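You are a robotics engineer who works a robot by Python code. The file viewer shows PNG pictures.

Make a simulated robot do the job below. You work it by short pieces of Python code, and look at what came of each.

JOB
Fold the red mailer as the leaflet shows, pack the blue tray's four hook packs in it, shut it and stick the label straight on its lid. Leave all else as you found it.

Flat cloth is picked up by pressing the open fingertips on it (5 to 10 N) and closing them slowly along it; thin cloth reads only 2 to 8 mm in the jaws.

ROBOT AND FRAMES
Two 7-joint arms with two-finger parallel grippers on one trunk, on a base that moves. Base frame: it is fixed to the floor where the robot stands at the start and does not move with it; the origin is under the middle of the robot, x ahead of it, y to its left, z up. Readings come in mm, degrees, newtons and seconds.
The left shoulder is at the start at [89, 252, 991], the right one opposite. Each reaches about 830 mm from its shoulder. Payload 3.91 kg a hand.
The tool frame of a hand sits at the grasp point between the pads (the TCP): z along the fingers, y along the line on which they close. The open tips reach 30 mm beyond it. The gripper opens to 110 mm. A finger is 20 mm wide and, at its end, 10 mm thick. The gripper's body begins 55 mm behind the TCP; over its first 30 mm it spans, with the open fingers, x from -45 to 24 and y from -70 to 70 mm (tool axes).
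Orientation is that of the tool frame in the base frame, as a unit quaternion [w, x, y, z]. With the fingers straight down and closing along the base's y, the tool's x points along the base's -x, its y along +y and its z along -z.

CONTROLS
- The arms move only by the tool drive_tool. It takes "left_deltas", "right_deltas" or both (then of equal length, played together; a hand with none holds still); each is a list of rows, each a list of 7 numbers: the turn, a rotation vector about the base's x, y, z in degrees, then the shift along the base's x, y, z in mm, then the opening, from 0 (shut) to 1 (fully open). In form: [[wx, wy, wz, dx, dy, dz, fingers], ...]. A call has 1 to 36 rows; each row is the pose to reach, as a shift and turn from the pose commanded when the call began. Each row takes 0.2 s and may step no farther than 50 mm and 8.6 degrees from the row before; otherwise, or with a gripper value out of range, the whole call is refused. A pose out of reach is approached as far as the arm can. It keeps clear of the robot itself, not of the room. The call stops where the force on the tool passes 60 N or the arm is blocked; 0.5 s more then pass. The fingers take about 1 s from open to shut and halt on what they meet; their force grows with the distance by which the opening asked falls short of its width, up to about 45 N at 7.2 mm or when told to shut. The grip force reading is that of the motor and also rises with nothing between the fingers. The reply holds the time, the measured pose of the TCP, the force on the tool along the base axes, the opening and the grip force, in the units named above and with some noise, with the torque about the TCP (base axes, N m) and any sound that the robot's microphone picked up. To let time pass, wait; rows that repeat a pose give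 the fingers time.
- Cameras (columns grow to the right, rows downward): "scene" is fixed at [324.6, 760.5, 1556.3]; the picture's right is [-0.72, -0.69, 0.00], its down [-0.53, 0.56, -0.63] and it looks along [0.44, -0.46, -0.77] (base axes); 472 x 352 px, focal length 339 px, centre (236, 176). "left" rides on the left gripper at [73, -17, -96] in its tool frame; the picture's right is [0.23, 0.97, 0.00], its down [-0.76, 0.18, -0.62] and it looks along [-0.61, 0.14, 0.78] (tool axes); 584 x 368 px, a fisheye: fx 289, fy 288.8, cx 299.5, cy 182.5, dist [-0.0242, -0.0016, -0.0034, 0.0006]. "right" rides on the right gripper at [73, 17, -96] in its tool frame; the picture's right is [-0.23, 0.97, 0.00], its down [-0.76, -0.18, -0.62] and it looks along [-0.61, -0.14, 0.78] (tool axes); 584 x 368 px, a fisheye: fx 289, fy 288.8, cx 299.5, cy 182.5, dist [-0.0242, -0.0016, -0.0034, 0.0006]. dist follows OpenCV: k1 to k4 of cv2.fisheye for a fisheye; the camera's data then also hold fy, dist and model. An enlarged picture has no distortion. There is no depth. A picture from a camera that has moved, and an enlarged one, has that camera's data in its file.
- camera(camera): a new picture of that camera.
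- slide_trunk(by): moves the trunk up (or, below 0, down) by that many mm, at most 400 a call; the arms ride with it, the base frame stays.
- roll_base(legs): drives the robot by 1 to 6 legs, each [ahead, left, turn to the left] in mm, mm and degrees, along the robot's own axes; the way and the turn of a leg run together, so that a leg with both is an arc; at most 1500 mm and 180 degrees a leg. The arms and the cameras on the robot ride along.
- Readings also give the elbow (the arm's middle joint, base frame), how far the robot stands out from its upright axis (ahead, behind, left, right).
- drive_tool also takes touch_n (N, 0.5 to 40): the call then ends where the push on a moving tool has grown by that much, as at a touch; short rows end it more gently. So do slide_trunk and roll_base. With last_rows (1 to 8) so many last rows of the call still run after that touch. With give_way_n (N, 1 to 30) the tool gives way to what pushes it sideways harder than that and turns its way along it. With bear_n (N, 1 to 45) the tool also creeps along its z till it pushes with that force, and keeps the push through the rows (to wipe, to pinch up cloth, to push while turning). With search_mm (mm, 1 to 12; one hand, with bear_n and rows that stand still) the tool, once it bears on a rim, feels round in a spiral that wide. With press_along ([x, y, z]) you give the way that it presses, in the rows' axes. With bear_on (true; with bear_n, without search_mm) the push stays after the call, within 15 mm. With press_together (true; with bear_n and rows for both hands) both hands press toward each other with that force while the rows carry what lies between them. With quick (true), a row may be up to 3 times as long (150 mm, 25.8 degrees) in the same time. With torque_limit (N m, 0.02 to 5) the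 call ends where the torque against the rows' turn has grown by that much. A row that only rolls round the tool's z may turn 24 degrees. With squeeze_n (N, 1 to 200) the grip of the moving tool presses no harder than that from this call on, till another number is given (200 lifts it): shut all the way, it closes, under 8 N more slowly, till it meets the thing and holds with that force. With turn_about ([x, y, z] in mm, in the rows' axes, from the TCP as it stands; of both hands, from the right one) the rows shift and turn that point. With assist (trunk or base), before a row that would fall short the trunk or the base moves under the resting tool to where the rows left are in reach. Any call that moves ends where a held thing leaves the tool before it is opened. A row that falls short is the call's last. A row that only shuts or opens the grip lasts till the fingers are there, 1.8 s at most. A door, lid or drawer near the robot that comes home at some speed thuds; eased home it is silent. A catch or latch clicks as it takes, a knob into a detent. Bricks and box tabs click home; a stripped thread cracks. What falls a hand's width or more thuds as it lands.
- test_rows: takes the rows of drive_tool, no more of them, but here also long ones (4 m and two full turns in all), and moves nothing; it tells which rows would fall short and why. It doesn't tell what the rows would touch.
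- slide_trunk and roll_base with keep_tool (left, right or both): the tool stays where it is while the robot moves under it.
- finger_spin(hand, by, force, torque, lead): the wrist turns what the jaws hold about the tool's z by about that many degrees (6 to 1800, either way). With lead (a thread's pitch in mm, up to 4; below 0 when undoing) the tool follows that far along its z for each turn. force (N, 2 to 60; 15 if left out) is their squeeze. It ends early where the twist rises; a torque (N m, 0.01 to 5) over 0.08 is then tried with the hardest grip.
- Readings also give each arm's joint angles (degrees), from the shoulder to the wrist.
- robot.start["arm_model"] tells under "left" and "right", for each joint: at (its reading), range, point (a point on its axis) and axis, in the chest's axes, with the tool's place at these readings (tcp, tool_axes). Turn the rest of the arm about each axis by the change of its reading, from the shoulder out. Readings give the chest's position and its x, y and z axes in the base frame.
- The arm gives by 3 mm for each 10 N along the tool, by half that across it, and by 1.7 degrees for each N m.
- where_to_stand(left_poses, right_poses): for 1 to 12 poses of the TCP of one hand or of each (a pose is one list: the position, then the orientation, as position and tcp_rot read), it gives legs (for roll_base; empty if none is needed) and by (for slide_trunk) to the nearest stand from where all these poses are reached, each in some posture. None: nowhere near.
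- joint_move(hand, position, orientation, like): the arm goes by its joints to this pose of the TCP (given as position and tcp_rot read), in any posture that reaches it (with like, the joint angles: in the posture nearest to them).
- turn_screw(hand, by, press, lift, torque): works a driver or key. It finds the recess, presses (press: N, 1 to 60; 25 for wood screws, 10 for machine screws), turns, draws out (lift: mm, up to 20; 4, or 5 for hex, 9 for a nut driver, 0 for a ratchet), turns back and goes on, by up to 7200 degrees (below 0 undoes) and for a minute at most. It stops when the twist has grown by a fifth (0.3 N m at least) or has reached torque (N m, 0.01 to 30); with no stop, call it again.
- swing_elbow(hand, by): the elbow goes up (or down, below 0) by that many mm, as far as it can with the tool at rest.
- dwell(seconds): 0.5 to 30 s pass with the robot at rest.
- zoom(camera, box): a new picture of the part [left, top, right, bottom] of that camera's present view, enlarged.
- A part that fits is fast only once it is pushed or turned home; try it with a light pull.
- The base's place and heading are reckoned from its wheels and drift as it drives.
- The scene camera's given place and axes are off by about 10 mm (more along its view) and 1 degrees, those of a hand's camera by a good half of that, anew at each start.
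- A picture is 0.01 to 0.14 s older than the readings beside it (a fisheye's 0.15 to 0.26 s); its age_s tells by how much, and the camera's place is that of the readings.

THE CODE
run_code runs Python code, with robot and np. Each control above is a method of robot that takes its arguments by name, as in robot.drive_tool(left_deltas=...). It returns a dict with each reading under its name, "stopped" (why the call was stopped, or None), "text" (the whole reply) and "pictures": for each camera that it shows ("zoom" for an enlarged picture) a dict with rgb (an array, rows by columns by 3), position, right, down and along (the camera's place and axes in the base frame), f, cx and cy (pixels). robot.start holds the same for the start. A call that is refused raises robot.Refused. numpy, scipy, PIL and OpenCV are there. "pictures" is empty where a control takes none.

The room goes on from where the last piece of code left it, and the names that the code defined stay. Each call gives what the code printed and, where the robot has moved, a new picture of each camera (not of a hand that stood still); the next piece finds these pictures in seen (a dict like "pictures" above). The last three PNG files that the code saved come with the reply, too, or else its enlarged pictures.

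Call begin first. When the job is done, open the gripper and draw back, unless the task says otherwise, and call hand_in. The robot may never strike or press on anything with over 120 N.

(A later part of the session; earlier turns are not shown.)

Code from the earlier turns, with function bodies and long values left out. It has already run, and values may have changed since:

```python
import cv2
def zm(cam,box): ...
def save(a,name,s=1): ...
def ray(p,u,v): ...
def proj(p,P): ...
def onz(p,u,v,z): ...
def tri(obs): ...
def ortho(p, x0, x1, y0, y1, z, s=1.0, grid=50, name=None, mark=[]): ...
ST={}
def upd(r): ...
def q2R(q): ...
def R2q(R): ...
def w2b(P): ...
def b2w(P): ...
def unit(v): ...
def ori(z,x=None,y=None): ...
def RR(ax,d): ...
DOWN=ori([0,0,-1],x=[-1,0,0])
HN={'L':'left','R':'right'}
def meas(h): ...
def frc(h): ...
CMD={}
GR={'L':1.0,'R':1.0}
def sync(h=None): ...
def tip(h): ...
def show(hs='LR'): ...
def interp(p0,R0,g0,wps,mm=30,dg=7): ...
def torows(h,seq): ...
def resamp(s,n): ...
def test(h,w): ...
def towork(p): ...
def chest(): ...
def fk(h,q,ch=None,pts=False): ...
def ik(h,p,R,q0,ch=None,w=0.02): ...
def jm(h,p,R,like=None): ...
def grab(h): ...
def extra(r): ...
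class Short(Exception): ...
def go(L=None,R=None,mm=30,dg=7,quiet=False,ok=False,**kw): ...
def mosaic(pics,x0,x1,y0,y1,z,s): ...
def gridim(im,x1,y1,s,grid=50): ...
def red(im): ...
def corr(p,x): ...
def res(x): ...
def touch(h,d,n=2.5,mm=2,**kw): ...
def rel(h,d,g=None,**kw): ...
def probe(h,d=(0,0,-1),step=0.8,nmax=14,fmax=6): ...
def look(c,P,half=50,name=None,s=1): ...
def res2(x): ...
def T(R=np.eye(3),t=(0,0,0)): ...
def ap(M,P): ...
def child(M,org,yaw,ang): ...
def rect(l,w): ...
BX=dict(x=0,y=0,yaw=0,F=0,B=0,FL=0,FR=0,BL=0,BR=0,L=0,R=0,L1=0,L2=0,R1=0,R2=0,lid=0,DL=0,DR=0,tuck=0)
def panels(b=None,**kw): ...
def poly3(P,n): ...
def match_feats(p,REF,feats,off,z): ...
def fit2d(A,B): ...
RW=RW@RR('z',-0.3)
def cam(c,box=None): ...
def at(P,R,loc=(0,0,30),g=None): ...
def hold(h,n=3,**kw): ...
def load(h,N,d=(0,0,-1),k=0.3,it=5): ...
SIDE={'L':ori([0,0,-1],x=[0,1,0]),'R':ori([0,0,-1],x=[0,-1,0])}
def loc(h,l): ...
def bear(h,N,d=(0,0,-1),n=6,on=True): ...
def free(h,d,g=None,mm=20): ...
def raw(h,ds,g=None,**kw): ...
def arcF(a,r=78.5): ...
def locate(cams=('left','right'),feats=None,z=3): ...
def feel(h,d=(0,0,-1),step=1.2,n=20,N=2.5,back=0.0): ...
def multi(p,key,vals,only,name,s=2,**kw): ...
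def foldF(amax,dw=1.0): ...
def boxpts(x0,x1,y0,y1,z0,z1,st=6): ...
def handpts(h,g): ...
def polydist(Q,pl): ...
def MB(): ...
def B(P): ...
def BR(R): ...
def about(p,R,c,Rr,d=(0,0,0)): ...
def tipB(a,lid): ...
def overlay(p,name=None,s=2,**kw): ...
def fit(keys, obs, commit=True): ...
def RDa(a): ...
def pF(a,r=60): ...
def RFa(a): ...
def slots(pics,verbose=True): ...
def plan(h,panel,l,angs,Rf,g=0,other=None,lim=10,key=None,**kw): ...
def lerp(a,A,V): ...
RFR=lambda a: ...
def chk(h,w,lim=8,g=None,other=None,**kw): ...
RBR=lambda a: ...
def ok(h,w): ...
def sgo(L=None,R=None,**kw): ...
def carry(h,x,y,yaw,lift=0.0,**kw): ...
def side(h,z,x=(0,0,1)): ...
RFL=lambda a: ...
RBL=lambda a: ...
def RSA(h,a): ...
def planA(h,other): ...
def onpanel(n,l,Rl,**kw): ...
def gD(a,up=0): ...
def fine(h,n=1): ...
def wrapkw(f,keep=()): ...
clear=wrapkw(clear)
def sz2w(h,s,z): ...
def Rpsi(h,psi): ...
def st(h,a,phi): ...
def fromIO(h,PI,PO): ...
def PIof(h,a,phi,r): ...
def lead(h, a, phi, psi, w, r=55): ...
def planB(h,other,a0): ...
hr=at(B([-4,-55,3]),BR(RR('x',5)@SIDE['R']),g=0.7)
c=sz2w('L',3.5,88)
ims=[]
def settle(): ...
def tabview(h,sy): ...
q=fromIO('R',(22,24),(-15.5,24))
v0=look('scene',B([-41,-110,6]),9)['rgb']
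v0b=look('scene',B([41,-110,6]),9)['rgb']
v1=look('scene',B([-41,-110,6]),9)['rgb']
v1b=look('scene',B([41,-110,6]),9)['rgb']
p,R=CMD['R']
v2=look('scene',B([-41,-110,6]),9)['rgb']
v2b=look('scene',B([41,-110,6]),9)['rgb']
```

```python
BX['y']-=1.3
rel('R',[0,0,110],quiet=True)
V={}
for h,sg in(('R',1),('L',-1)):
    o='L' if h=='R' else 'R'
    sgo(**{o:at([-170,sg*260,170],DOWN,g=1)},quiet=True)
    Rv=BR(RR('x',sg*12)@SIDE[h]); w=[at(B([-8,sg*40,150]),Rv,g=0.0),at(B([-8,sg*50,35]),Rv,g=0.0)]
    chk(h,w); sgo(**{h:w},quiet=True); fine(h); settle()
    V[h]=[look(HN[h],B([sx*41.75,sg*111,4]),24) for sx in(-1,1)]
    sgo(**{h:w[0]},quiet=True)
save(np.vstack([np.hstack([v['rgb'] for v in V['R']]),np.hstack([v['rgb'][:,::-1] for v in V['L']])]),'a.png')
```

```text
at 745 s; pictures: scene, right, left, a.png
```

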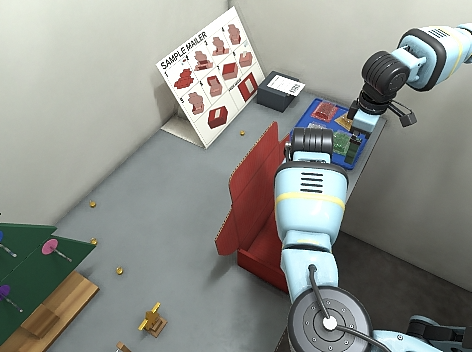

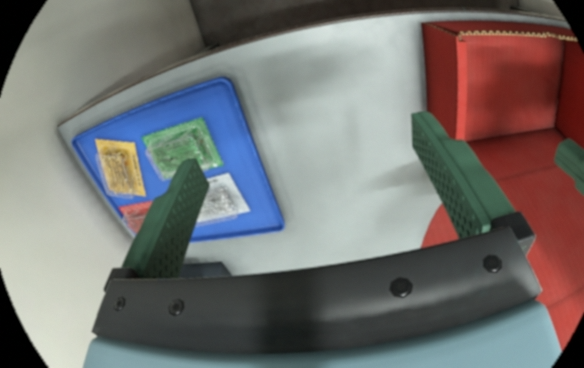

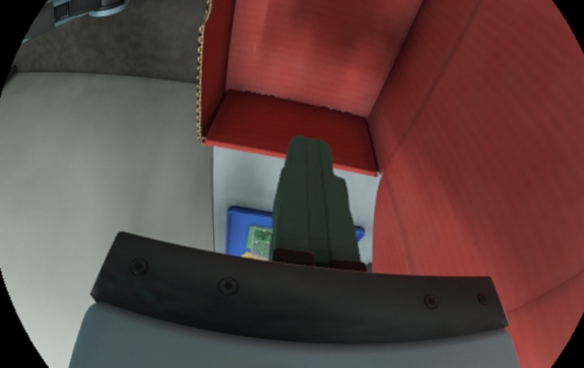

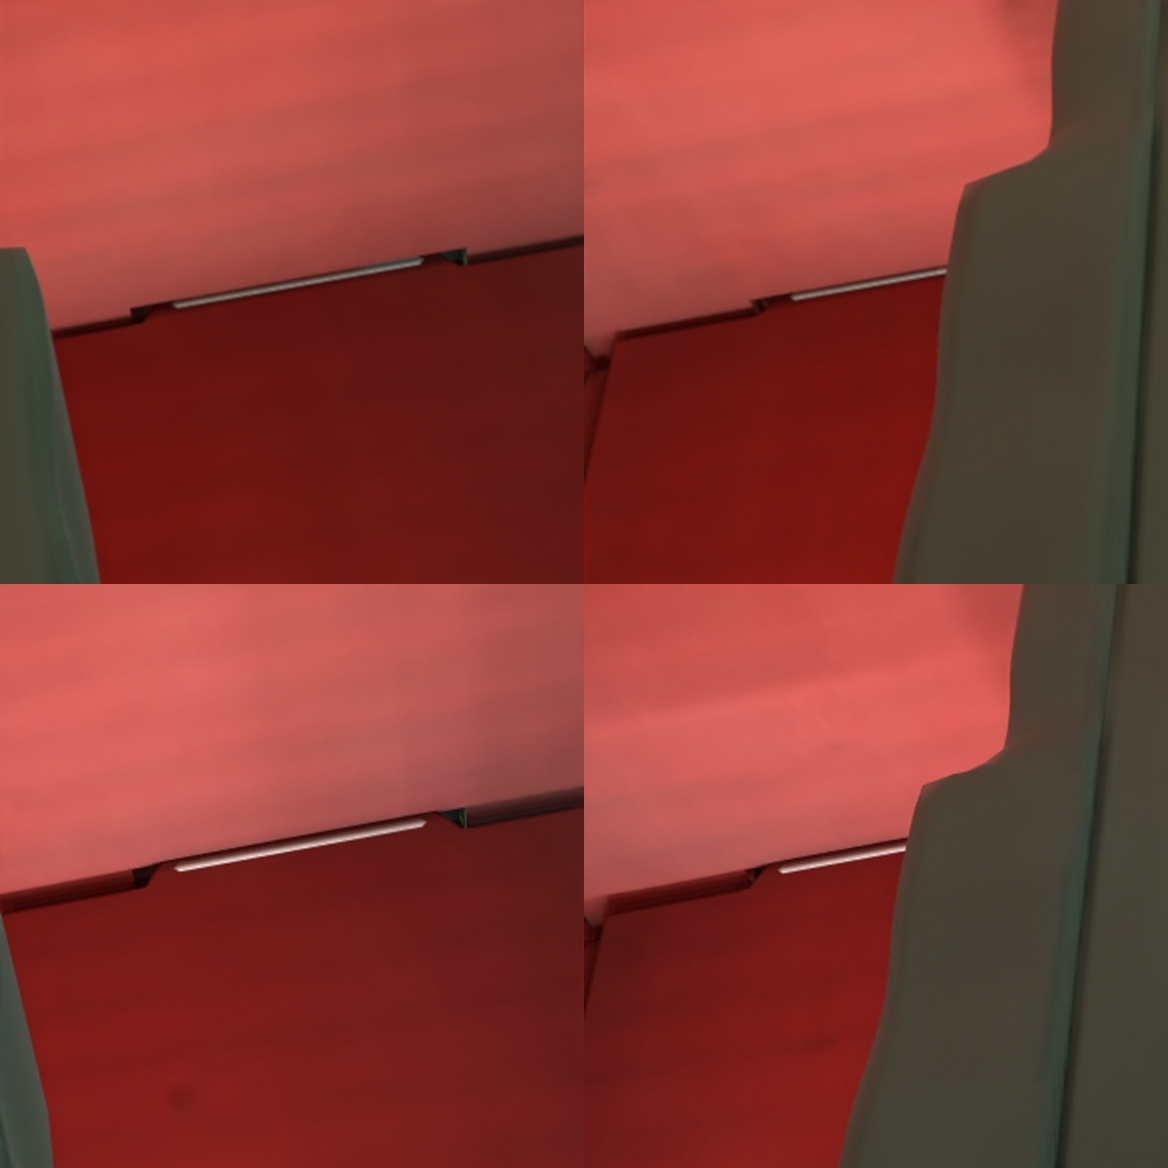

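```python
sgo(L=at([-170,260,170],DOWN,g=1),quiet=True)
c=sz2w('R',12,88); ST.pop('heard',None)
sgo(R=[at(c+[0,0,70],Rpsi('R',0),g=0),at(c,Rpsi('R',0))],quiet=True); fine('R')
for i in range(22):
    p,R=CMD['R']; r=go(R=[(p+[0,0,-1.5],R)]*3,quiet=True); f=frc('R'); print(tip('R'),f)
    if f[2]>28 or 'heard' in ST: break
settle(); v=look('scene',B([-41,-110,6]),9)['rgb']; vb=look('scene',B([41,-110,6]),9)['rgb']; save(np.hstack([v,vb]),'a.png',1.3)
```

```text
[-117.9 -119.4   87.4] [-0.3  0.4  0.1]
[-117.4 -119.7   85.9] [0.  0.6 0.4]
[-116.3 -119.8   84.9] [ 0.8 -0.2  0. ]
[-118.5 -119.1   83.1] [0.8 0.3 2.1]
[-118.5 -119.1   82.7] [0.1 0.7 2.9]
[-117.1 -119.5   82.5] [ 0.1 -0.5  6.4]
[-117.1 -119.5   82.2] [-0.2 -0.4  8.3]
[-117.1 -119.6   82.1] [-1.1 -0.6 12.2]
[-117.1 -119.6   82. ] [-1.2 -1.4 15.5]
[-118.5 -120.4   81.6] [-1.1 -1.8 17.1]
[-118.4 -120.3   81.5] [-1.7 -0.7 21.4]
[-118.4 -120.3   81.5] [-1.4 -2.9 22.5]
[-118.4 -120.3   81.4] [-2.8 -3.  24.5]
[-118.3 -120.1   81.4] [-2.7 -3.4 28.6]
at 761 s; pictures: scene, right, left, a.png
```

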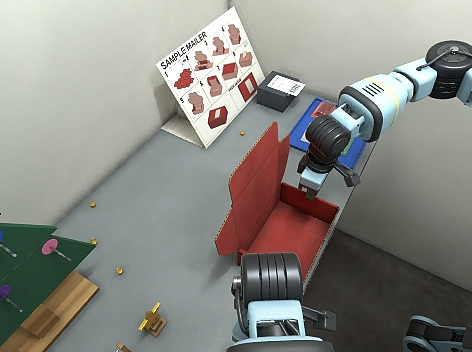

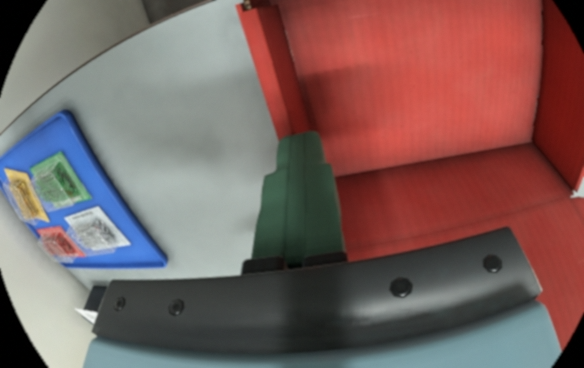

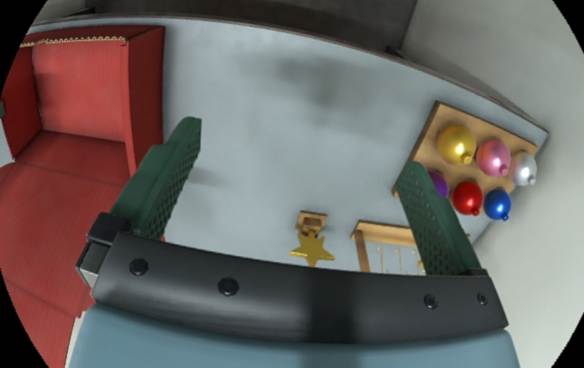

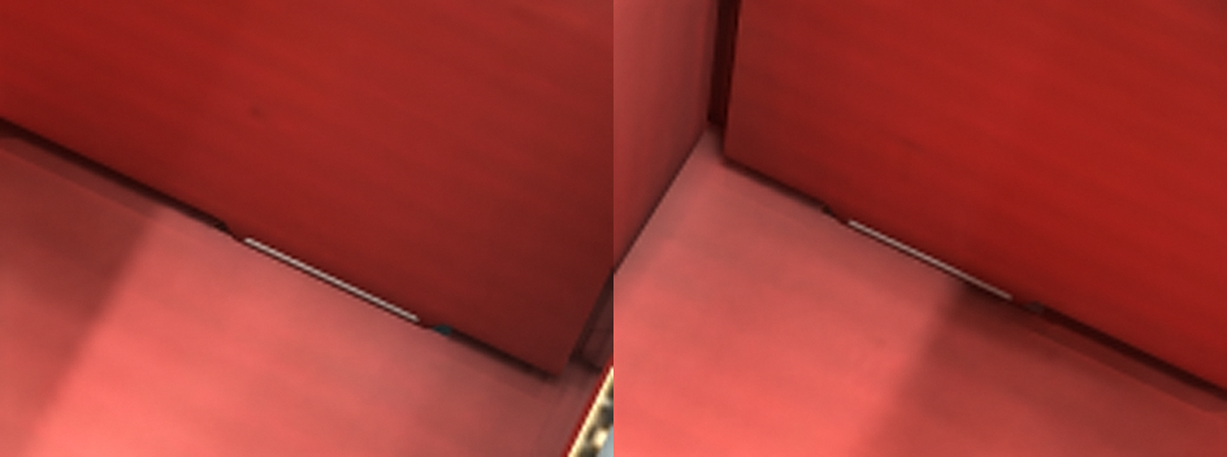

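```python
free('R',[0,0,60])
TV={}
def camto(h,R,C):
    s=-1 if h=='L' else 1
    return (np.asarray(C,float)-R@np.array([73,17*s,-96.]),R)
h='R'
for sg in(-1,1):
    for k,(dy,cz) in enumerate(((22,175),(150,135))):
        R=BR(RR('y',10)@DOWN); p,R=camto(h,R,B([-88,sg*(111-dy),cz]))
        print(sg,k,p,clear(h,p,R,g=0,lim=8))
```

```text
-1 0 [-143.9 -118.7   67.8] ['f+/R1 6', 'f+/R2 5', 'f-/FR -2', 'f-/R -0', 'f-/R1 -1', 'f-/R2 -1']
-1 1 [-144.6    9.3   27.8] ['f+/floor -1', 'f+/table 0', 'f-/floor -1', 'f-/table 0']
1 0 [-144.9   59.3   67.8] []
1 1 [-144.2  -68.7   27.8] ['f+/floor -1', 'f+/table 0', 'f-/floor -1', 'f-/table 0', 'body/FR 6', 'body/R -1', 'body/R1 -1', 'body/R2 -1']
at 763 s; pictures: scene, right
```

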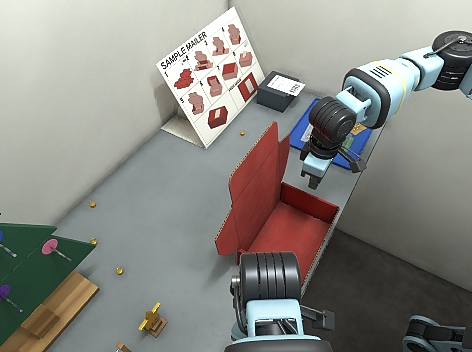

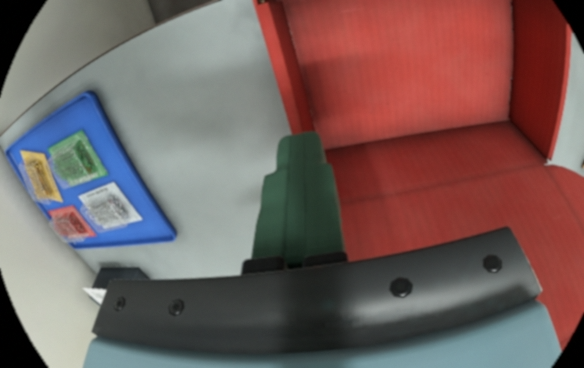

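```python
sgo(R=at([-170,-290,170],DOWN,g=1),quiet=True)
R=BR(DOWN); TV={}
sgo(L=(B([0,106,175]),R,1),quiet=True); hold('L',3)
for key,(ty,tz) in ((('L',0),(106,65)),(('L',1),(-1,48)),(('R',1),(33,48)),(('R',0),(-73,65))):
    p=B([0,ty,tz]); s=clear('L',p,R,g=1,lim=4)
    if s: print(key,s); continue
    sgo(L=[(np.r_[CMD['L'][0][:2],135],R),(np.r_[p[:2],135],R)],quiet=True); fine('L'); sgo(L=(p,R),quiet=True); settle()
    TV[key]=look('left',B([-52,(1 if key[0]=='L' else -1)*111,3]),14)
sgo(L=(np.r_[CMD['L'][0][:2],150],R),quiet=True)
def strip(p,sg):
    # rectify to the floor's top plane: x along columns, distance from wall along rows
    xs=np.arange(-66,-38,0.025); ys=np.arange(105,117,0.025); X,Y=np.meshgrid(xs,ys); uv=proj(p,B(np.stack([X,sg*Y,np.full_like(X,3)],-1))).astype(np.float32)
    return cv2.remap(np.ascontiguousarray(p['rgb']),uv[...,0],uv[...,1],cv2.INTER_CUBIC)
im=np.vstack([np.hstack([strip(TV[(s,k)],1 if s=='L' else -1) for s in 'LR']) for k in(0,1)])
save(np.clip((im/255.)**0.7*255*1.2,0,255),'a.png',0.65)
for k,p in TV.items(): print(k,ap(np.linalg.inv(MB()),p['position']))
```

```text
('L', 0) [-78.8  84.  162.4]
('L', 1) [-81.  -23.7 143.8]
('R', 1) [-79.1  11.5 142.4]
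('R', 0) [-80.2 -96.2 161. ]
at 783 s; pictures: scene, right, left, a.png
```

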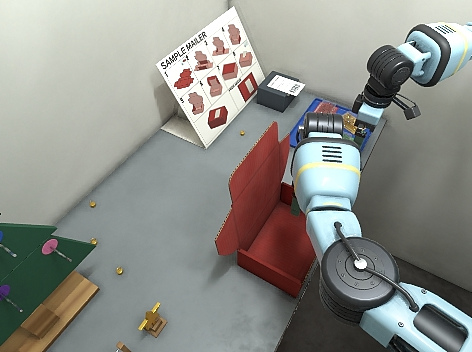

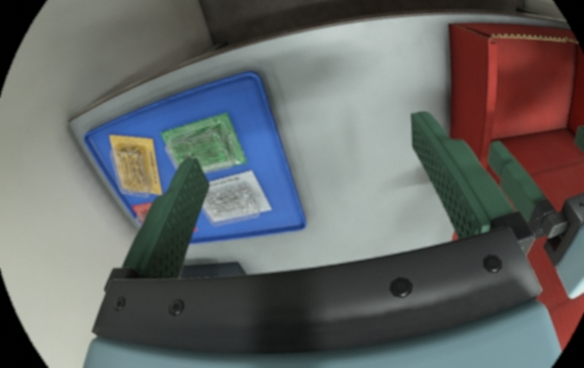

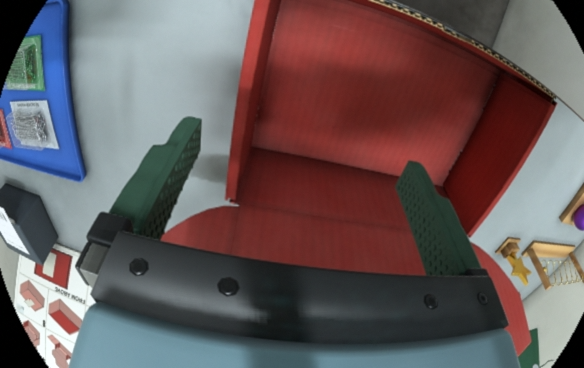

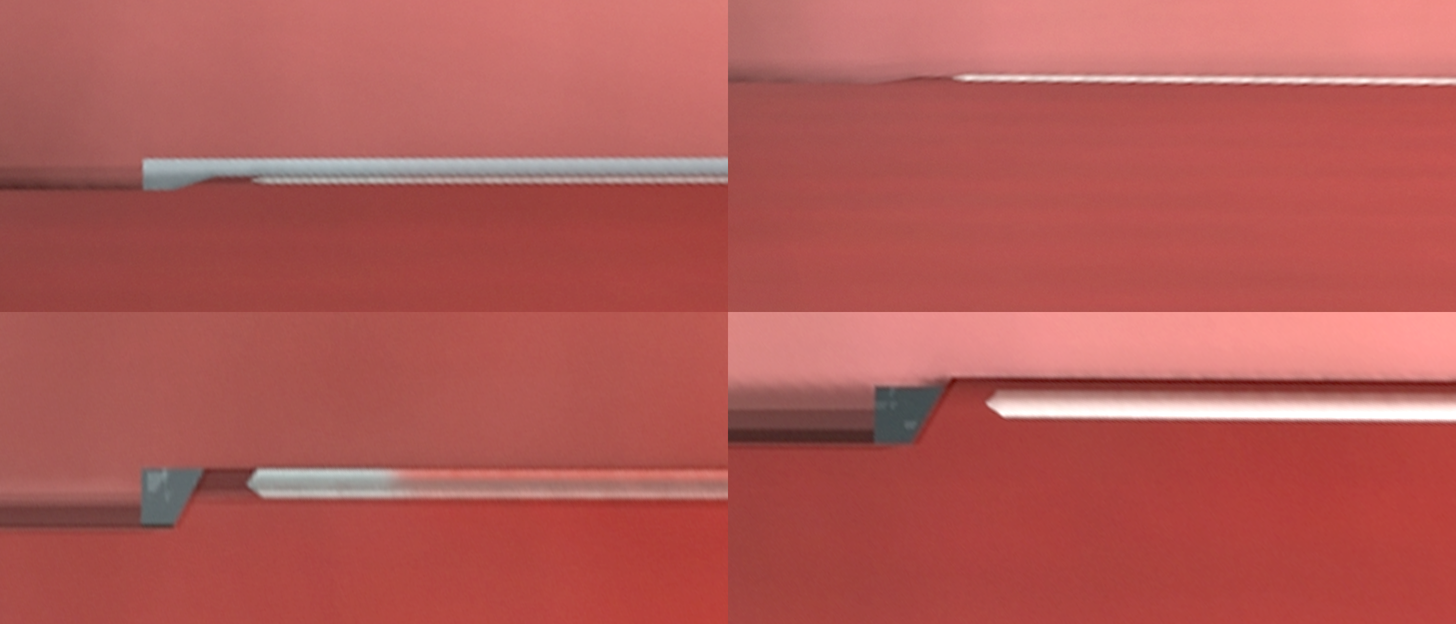

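```python
sgo(L=[at([-170,0,170],DOWN),at([-170,260,170],DOWN)],quiet=True)
Rp=BR(RR('y',17)@DOWN)
def pp(z,g): return at(B([-40,-115.3,z]),Rp,g=g)
for z in(20,14,11,9): print(z,clear('R',*pp(z,0.25),lim=8))
w=[at(B([-60,-150,150]),BR(DOWN),g=0.25),pp(120,0.25),pp(17,0.25)]; chk('R',w,lim=5); print(ok('R',w))
```

```text
20 ['f-/R 8', 'f-/R1 8']
14 ['f-/R 8', 'f-/R1 8', 'body/R 5', 'body/R1 4', 'body/R2 5']
11 ['f+/floor 6', 'f-/R 8', 'f-/R1 8', 'body/BR 7', 'body/R 2', 'body/R1 1', 'body/R2 2']
9 ['f+/floor 4', 'f+/table 6', 'f-/R 8', 'f-/R1 8', 'f-/table 6', 'body/BR 5', 'body/R 0', 'body/R1 -1', 'body/R2 1']
True
at 786 s; pictures: scene, left
```

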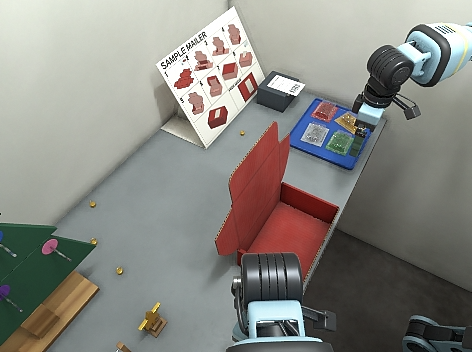

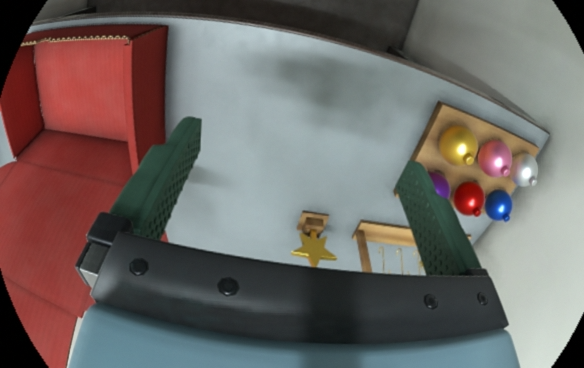

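```python
sgo(R=w,quiet=True); fine('R'); ST.pop('heard',None)
feel('R',step=1.5,N=14,n=14); print(frc('R'))
p,R=CMD['R']
for w_ in(14,9,5):
    go(R=[(p,R,w_/110)]*4,quiet=True,squeeze_n=25); print(w_,tip('R'),frc('R'),ST['right_width'],ST['right_finger_force'])
settle(); v=look('scene',B([41,-110,6]),9)['rgb']
print(ST.get('heard'))
save(v,'a.png',1.5)
```

```text
R feel f 16.3 tip [-148.  -130.     6.9]
[-3.1 -2.1 16.3]
14 [-147.2 -127.8    6.5] [-3.8  0.2 15.9] 14.3 1.4
9 [-146.8 -127.8    6.6] [-1.   0.  15.2] 10.5 9.9
5 [-146.8 -128.3    6.4] [-2.6  0.5 14.7] 9.3 25.9
None
at 803 s; pictures: scene, right, a.png
```

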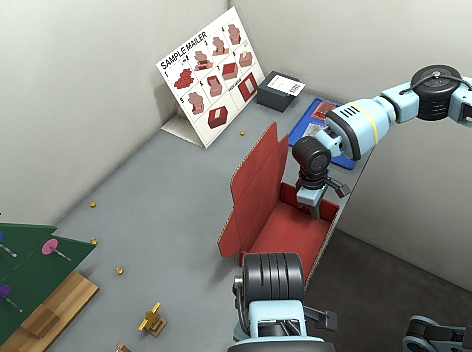

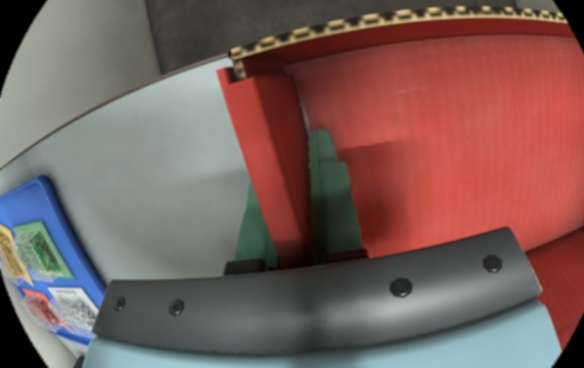

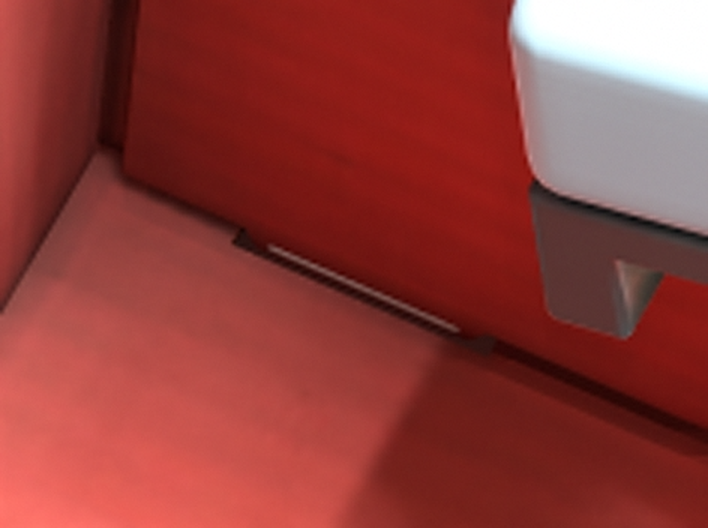

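```python
def tq(h): return RW.T@np.array(ST[HN[h]+'_wrist_torque'])
hold('R'); print(frc('R'),np.round(tq('R'),2).tolist())
look('scene',B([20,-115,83]),22,'a.png',2)
```

```text
[-2.2  1.6 14.9] [-0.06, -1.02, 0.16]
at 803 s; pictures: scene, a.png
```

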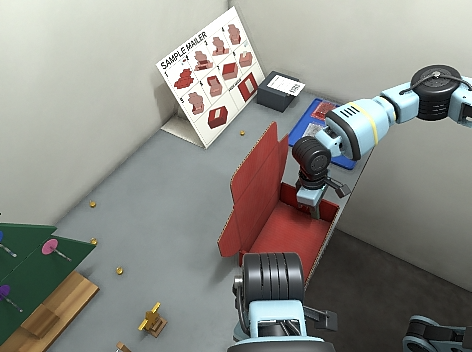

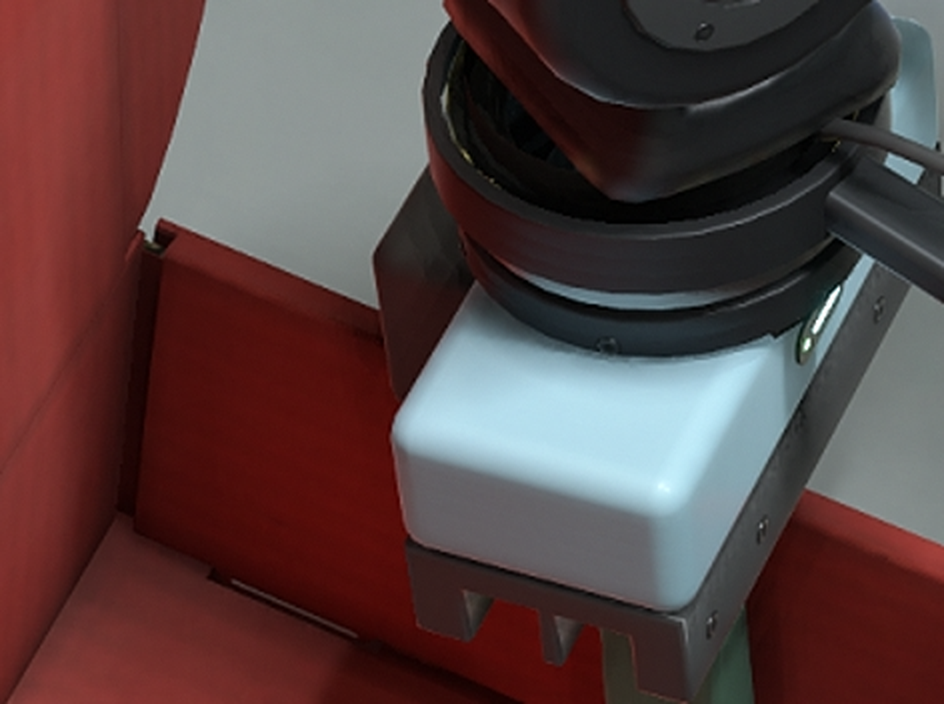

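```python
p,R=CMD['R']; go(R=[(p,R,9/110)]*4,quiet=True); print(tip('R'),frc('R'),ST['right_width'],ST['right_finger_force'])
feel('R',step=1.5,N=24,n=8); print(np.round(tq('R'),2).tolist(),ST['right_width'],ST['right_finger_force']); settle(); v=look('scene',B([41,-110,6]),9)['rgb']
p,R=CMD['R']
for w_ in(14,28): r=go(R=[(p,R,w_/110)]*4,quiet=True); print(w_,tip('R'),frc('R'),ST['right_width'],ST['right_finger_force'])
settle(); v2=look('scene',B([41,-110,6]),9)['rgb']; print(ST.get('heard'))
save(np.hstack([v,v2]),'a.png',1.5)
```

```text
OFF R 9.683409960517462 2.4813247089250727
R tcp [-138.8 -128.3   36.7] tip [-146.3 -128.2    7.7] z [-0.25, 0.0, -0.97] x [-0.97, -0.01, 0.25] F [0.2 1.6 2.5] w 9.6 gf 22.9 err [0. 0. 0.] 
   J [105.1, 23.5, -103.0, 77.3, 96.3, -79.5, 52.6] elb [-276.2 -353.9  324.4]
Traceback (most recent call last):
  File "code113", line 1, in <module>
    p,R=CMD['R']; go(R=[(p,R,9/110)]*4,quiet=True); print(tip('R'),frc('R'),ST['right_width'],ST['right_finger_force'])
                  ~~^^^^^^^^^^^^^^^^^^^^^^^^^^^^^^
  File "code14", line 25, in go
    show(''.join(seqs)); raise Short(str(r['stopped']))
                         ^^^^^^^^^^^^^^^^^^^^^^^^^^^^^^
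Short: None
at 806 s; pictures: scene
```

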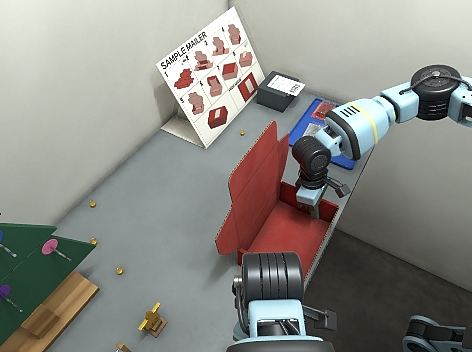

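```python
print(BX)
show()
```

```text
{'x': np.float64(-111.73579813691151), 'y': np.float64(-12.47751860541145), 'yaw': np.float64(0.3220842403087077), 'F': 87, 'B': 89, 'FL': 90, 'FR': 90, 'BL': 90, 'BR': 90, 'L': 89.5, 'R': 89.5, 'L1': 90, 'L2': 90, 'R1': 90, 'R2': 90, 'lid': -5.5, 'DL': -1.7, 'DR': -6, 'tuck': 0}
L tcp [-171.1  259.1  201.3] tip [-171.   259.2  171.3] z [0.0, 0.0, -1.0] x [-1.0, -0.0, -0.0] F [ 0.3 -0.5  0.2] w 109.6 gf 0.1 err [-1.1 -0.9  1.3] 
   J [110.6, 51.9, -82.8, 109.7, 87.9, -94.0, 57.3] elb [-360.8  500.4  371.4]
R tcp [-138.8 -128.3   36.7] tip [-146.3 -128.2    7.7] z [-0.25, 0.0, -0.97] x [-0.97, -0.01, 0.25] F [0.2 1.6 2.5] w 9.6 gf 22.9 err [0. 0. 0.] 
   J [105.1, 23.5, -103.0, 77.3, 96.3, -79.5, 52.6] elb [-276.2 -353.9  324.4]
at 806 s; pictures: none, as the robot has not moved
```

```python
p=cam('scene'); overlay(p,'scene_ov.png',2)
p=cam('right'); overlay(p,'right_ov.png',2)
p=cam('left'); overlay(p,'left_ov.png',2)
```

```text
at 806 s; pictures: scene_ov.png, right_ov.png, left_ov.png
```

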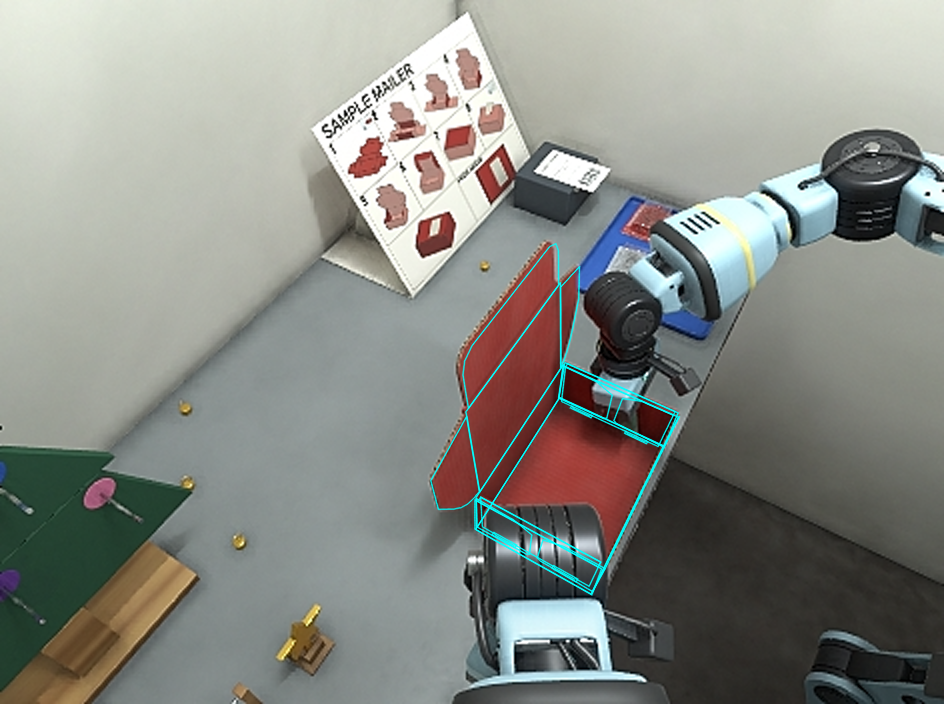

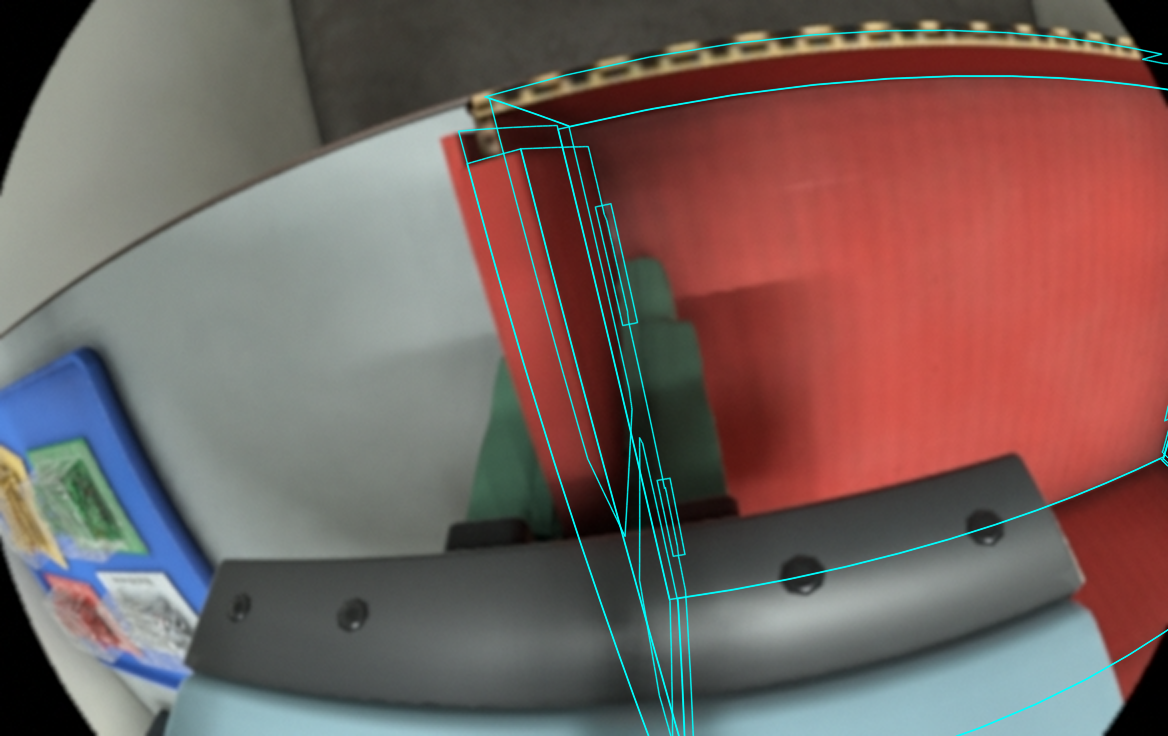

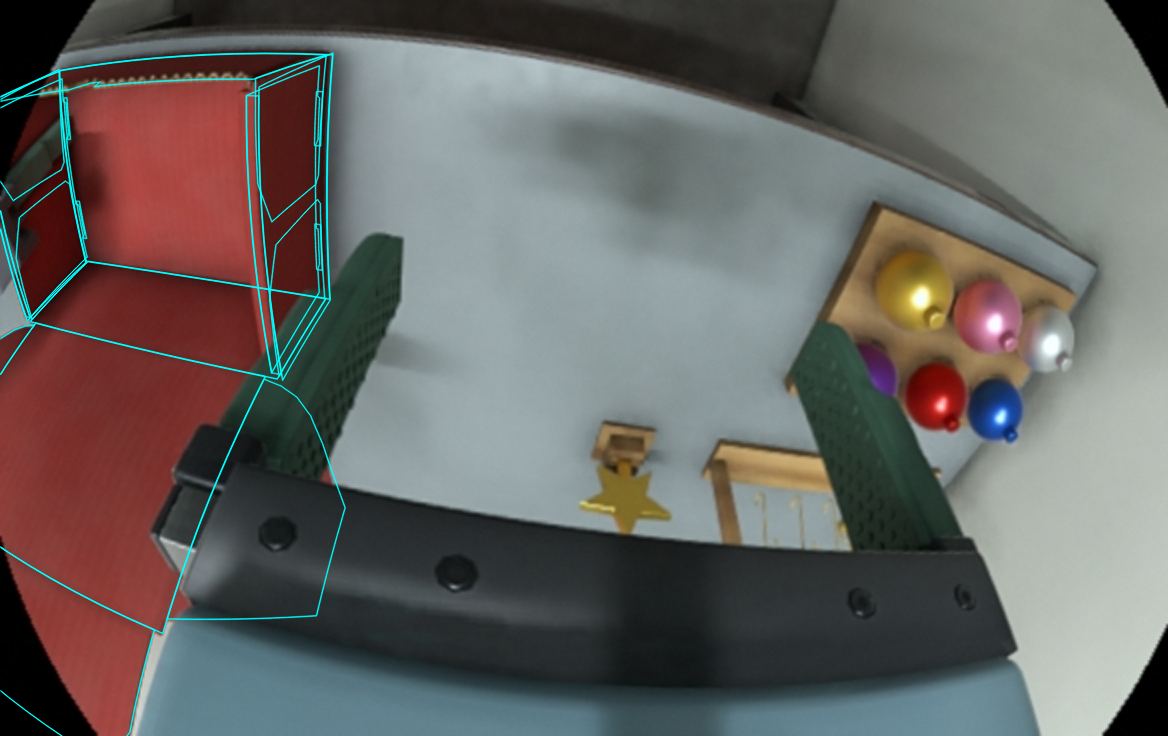

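```python
ST.pop('heard',None)
r=bear('R',15,on=False,n=8); print(tq('R'),ST.get('heard'),ST['right_width'])
r=bear('R',28,on=False,n=8); print(tq('R'),ST.get('heard'),ST['right_width'])
print(r['text'])
```

```text
>> ['heard: click, click, click, click', 'stopped in row 2 (right hand): the held thing left the tool; the commanded pose is now the measured one']
R tcp [-138.9 -128.3   36. ] tip [-146.5 -128.4    7. ] z [-0.25, -0.0, -0.97] x [-0.97, -0.0, 0.25] F [-0.  -0.2  0.9] w 16.3 gf 0.1 err [0. 0. 0.] 
   J [105.0, 23.3, -102.8, 77.0, 96.2, -80.0, 52.8] elb [-275.9 -352.2  318.7]
Traceback (most recent call last):
  File "code116", line 2, in <module>
    r=bear('R',15,on=False,n=8); print(tq('R'),ST.get('heard'),ST['right_width'])
  File "code26", line 4, in bear
    r=go(**{h:[CMD[h]]*n},quiet=True,**kw); print(h,'bear tip',tip(h),'F',frc(h)); return r
  File "code14", line 25, in go
    show(''.join(seqs)); raise Short(str(r['stopped']))
                         ^^^^^^^^^^^^^^^^^^^^^^^^^^^^^^
Short: stopped in row 2 (right hand): the held thing left the tool; the commanded pose is now the measured one
at 807 s; pictures: scene
```

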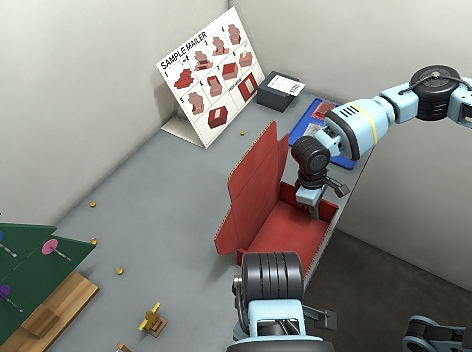

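```python
print(GR, ST.get('heard')); ST.pop('heard',None)
p,R=CMD['R']
go(R=[(p,R,0.28)]*3); print(ST.get('heard'))
go(R=[(p+[0,0,100],R,0.28)],mm=15); print(ST.get('heard'))
sgo(R=[at([-170,-280,170],DOWN,g=1.0)])
p=cam('scene'); overlay(p,'scene_ov.png',2)
```

```text
{'L': 1.0, 'R': 0.08181818181818182} click, click, click, click
R tcp [-138.8 -128.    36.4] tip [-146.6 -128.     7.4] z [-0.26, -0.0, -0.97] x [-0.97, -0.01, 0.26] F [ 0.1  0.4 -0.2] w 30.6 gf 0.0 err [0.1 0.4 0.4] 
   J [105.0, 23.2, -102.7, 76.7, 96.4, -80.2, 52.5] elb [-276.8 -349.   320.9]
None
R tcp [-138.1 -128.8  136.5] tip [-145.9 -128.8  107.5] z [-0.26, -0.0, -0.97] x [-0.97, -0.01, 0.26] F [-0.3  0.2 -0.2] w 30.6 gf 0.1 err [ 0.8 -0.5  0.5] 
   J [113.1, 26.3, -98.3, 83.5, 101.5, -88.6, 56.3] elb [-274.5 -368.5  371.5]
None
R tcp [-169.8 -280.5  200.2] tip [-169.9 -280.5  170.2] z [-0.0, 0.0, -1.0] x [-1.0, -0.01, 0.0] F [-0.5 -0.4 -0.3] w 110.1 gf 0.0 err [ 0.2 -0.5  0.2] 
   J [122.4, 56.2, -98.0, 109.3, 93.0, -86.6, 52.6] elb [-376.2 -508.8  405.7]
at 811 s; pictures: scene, right, scene_ov.png
```

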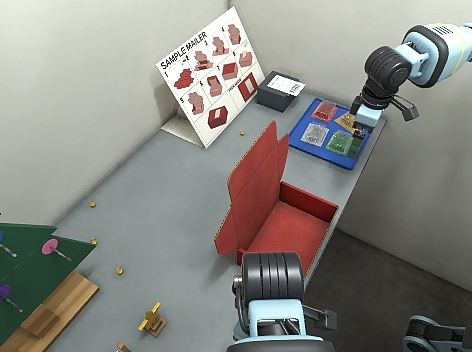

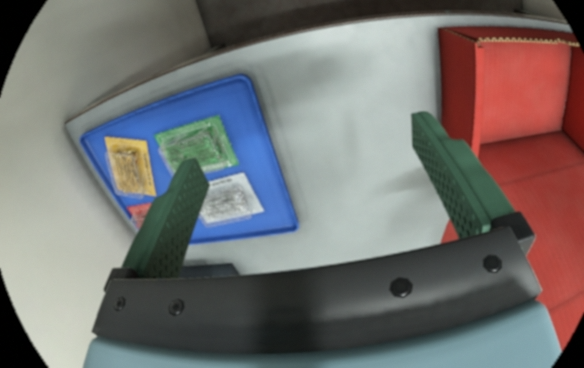

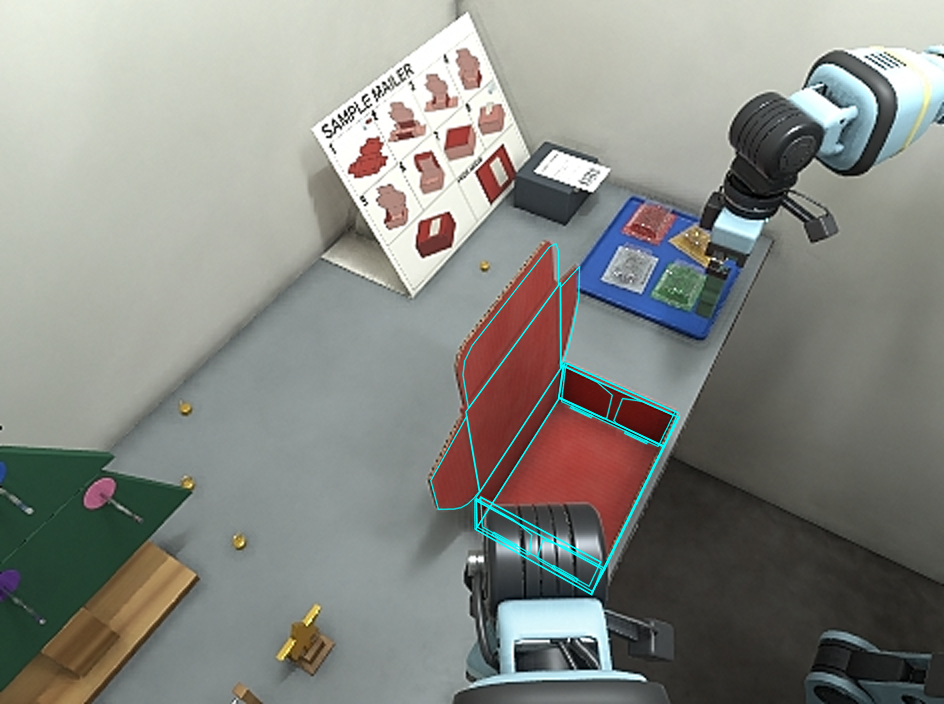

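```python
import linecache
# show how the earlier inspection was coded
TV0=dict(TV)
ST.pop('heard',None)
R=BR(DOWN); TV={}
sgo(L=(B([0,106,175]),R,1),quiet=True); hold('L',3)
for key,(ty,tz) in ((('L',0),(106,65)),(('L',1),(-1,48)),(('R',1),(33,48)),(('R',0),(-73,65))):
    p=B([0,ty,tz]); s=clear('L',p,R,g=1,lim=4)
    if s: print(key,s); continue
    sgo(L=[(np.r_[CMD['L'][0][:2],135],R),(np.r_[p[:2],135],R)],quiet=True); fine('L'); sgo(L=(p,R),quiet=True); settle()
    TV[key]=look('left',B([-52,(1 if key[0]=='L' else -1)*111,3]),14)
sgo(L=(np.r_[CMD['L'][0][:2],150],R),quiet=True)
def mk(TV): 
    im=np.vstack([np.hstack([strip(TV[(s,k)],1 if s=='L' else -1) for s in 'LR']) for k in(0,1)])
    return np.clip((im/255.)**0.7*255*1.2,0,255)
save(mk(TV0),'before.png',0.65); save(mk(TV),'after.png',0.65)
print(ST.get('heard'))
```

```text
None
at 829 s; pictures: scene, left, before.png, after.png
```

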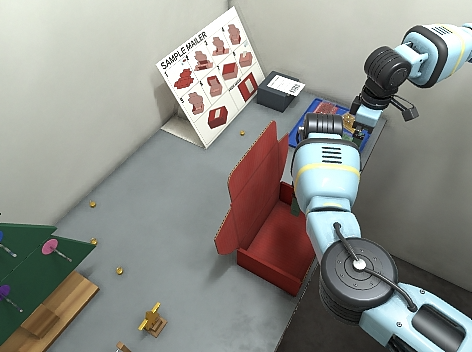

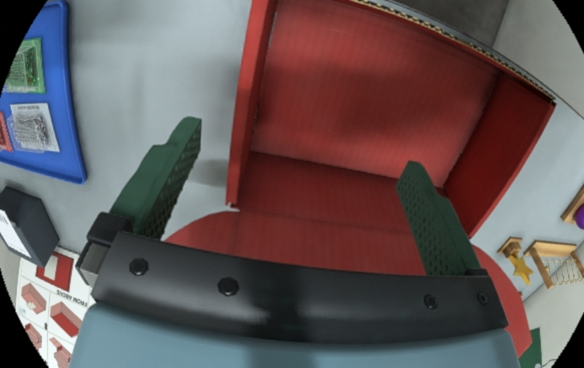

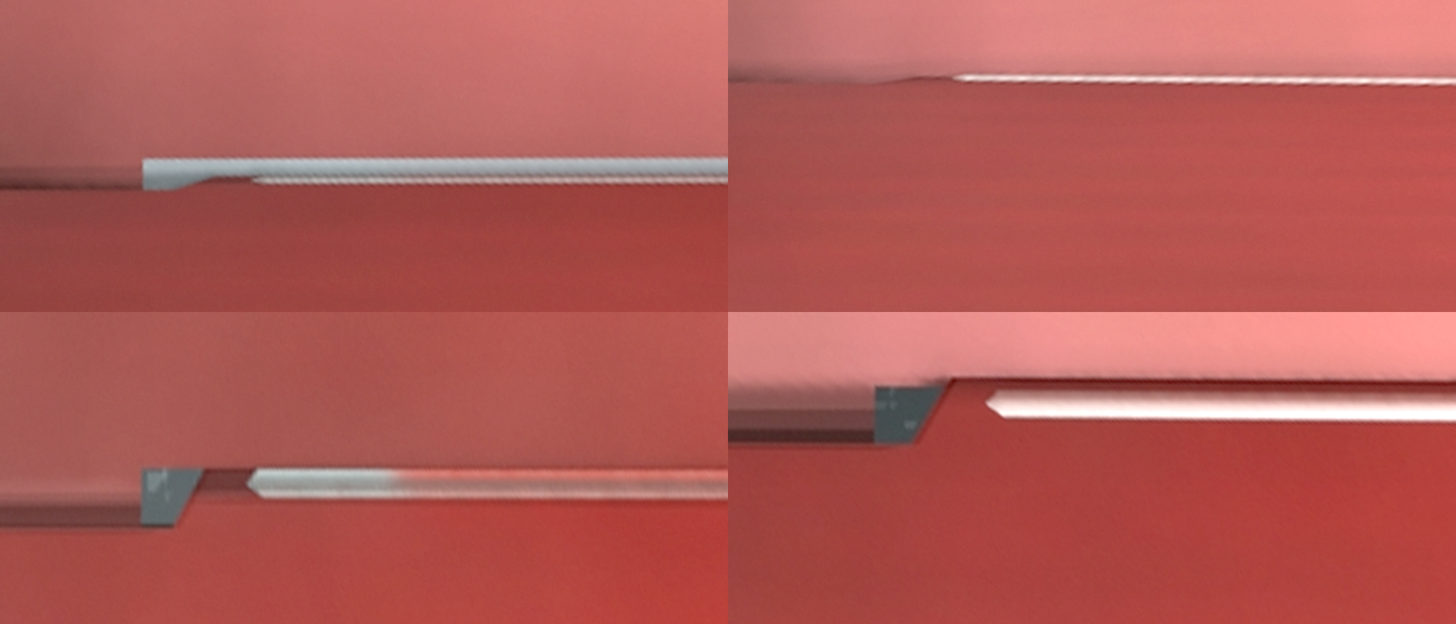

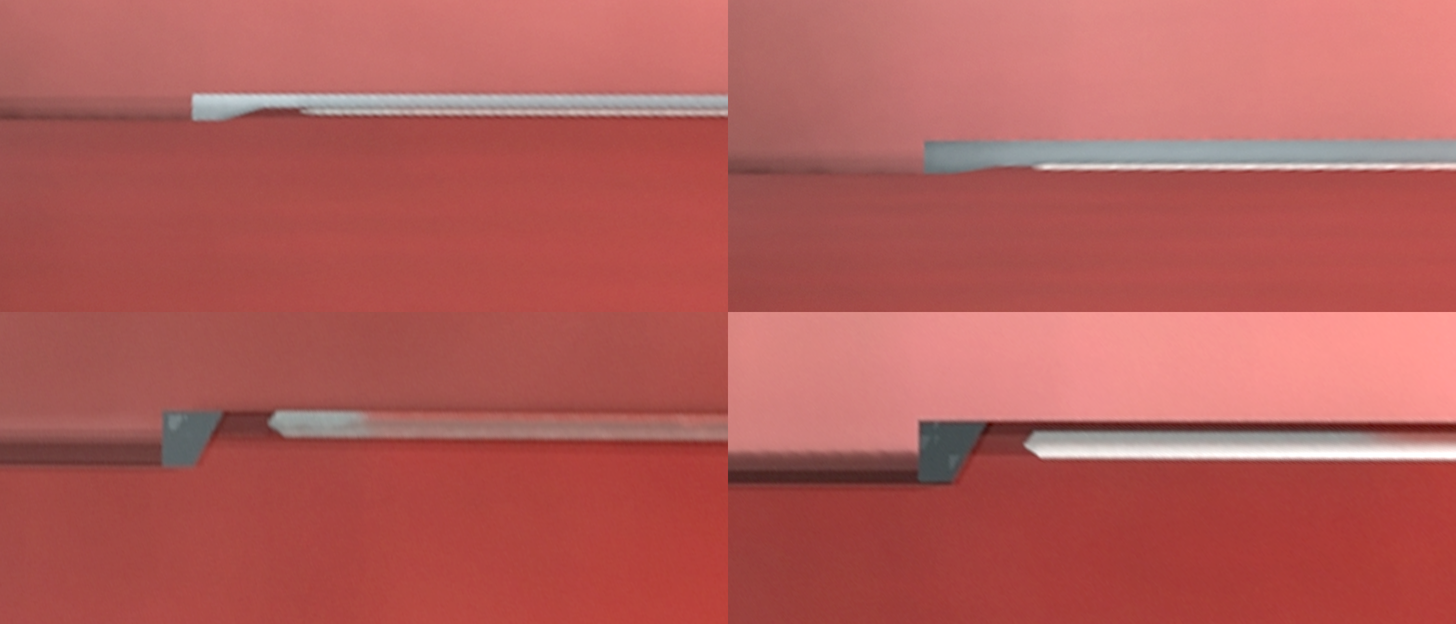

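```python
BX['x']+=1.7; BX['y']-=2.1
R=BR(DOWN); TW={}
for key,(ty,tz) in (('R',(-73,70)),('L',(106,70))):
    p=B([0,ty,tz]); s=clear('L',p,R,g=1,lim=4)
    if s: print(key,s); continue
    sgo(L=[(np.r_[CMD['L'][0][:2],135],R),(np.r_[p[:2],135],R)],quiet=True); sgo(L=(p,R),quiet=True); settle()
    TW[key]=look('left',B([0,(1 if key=='L' else -1)*111,3]),75)
sgo(L=[(np.r_[CMD['L'][0][:2],160],R),at([-170,260,170],DOWN,g=1)],quiet=True)
save(np.hstack([TW['R']['rgb'],TW['L']['rgb']]),'tabs.png',1)
sgo(R=at([-40,-465,170],DOWN,g=1)); settle()
pT=cam('right'); save(pT['rgb'],'tray.png',2)
```

```text
R tcp [ -40.1 -465.3  200.2] tip [ -40.3 -465.1  170.2] z [-0.01, 0.0, -1.0] x [-1.0, -0.01, 0.01] F [-0.7 -0.1 -0.6] w 110.1 gf 0.0 err [-0.1 -0.3  0.2] 
   J [119.1, 49.0, -96.7, 57.1, 94.4, -88.3, 7.7] elb [-347.9 -476.8  400. ]
at 840 s; pictures: scene, right, left, tabs.png, tray.png
```

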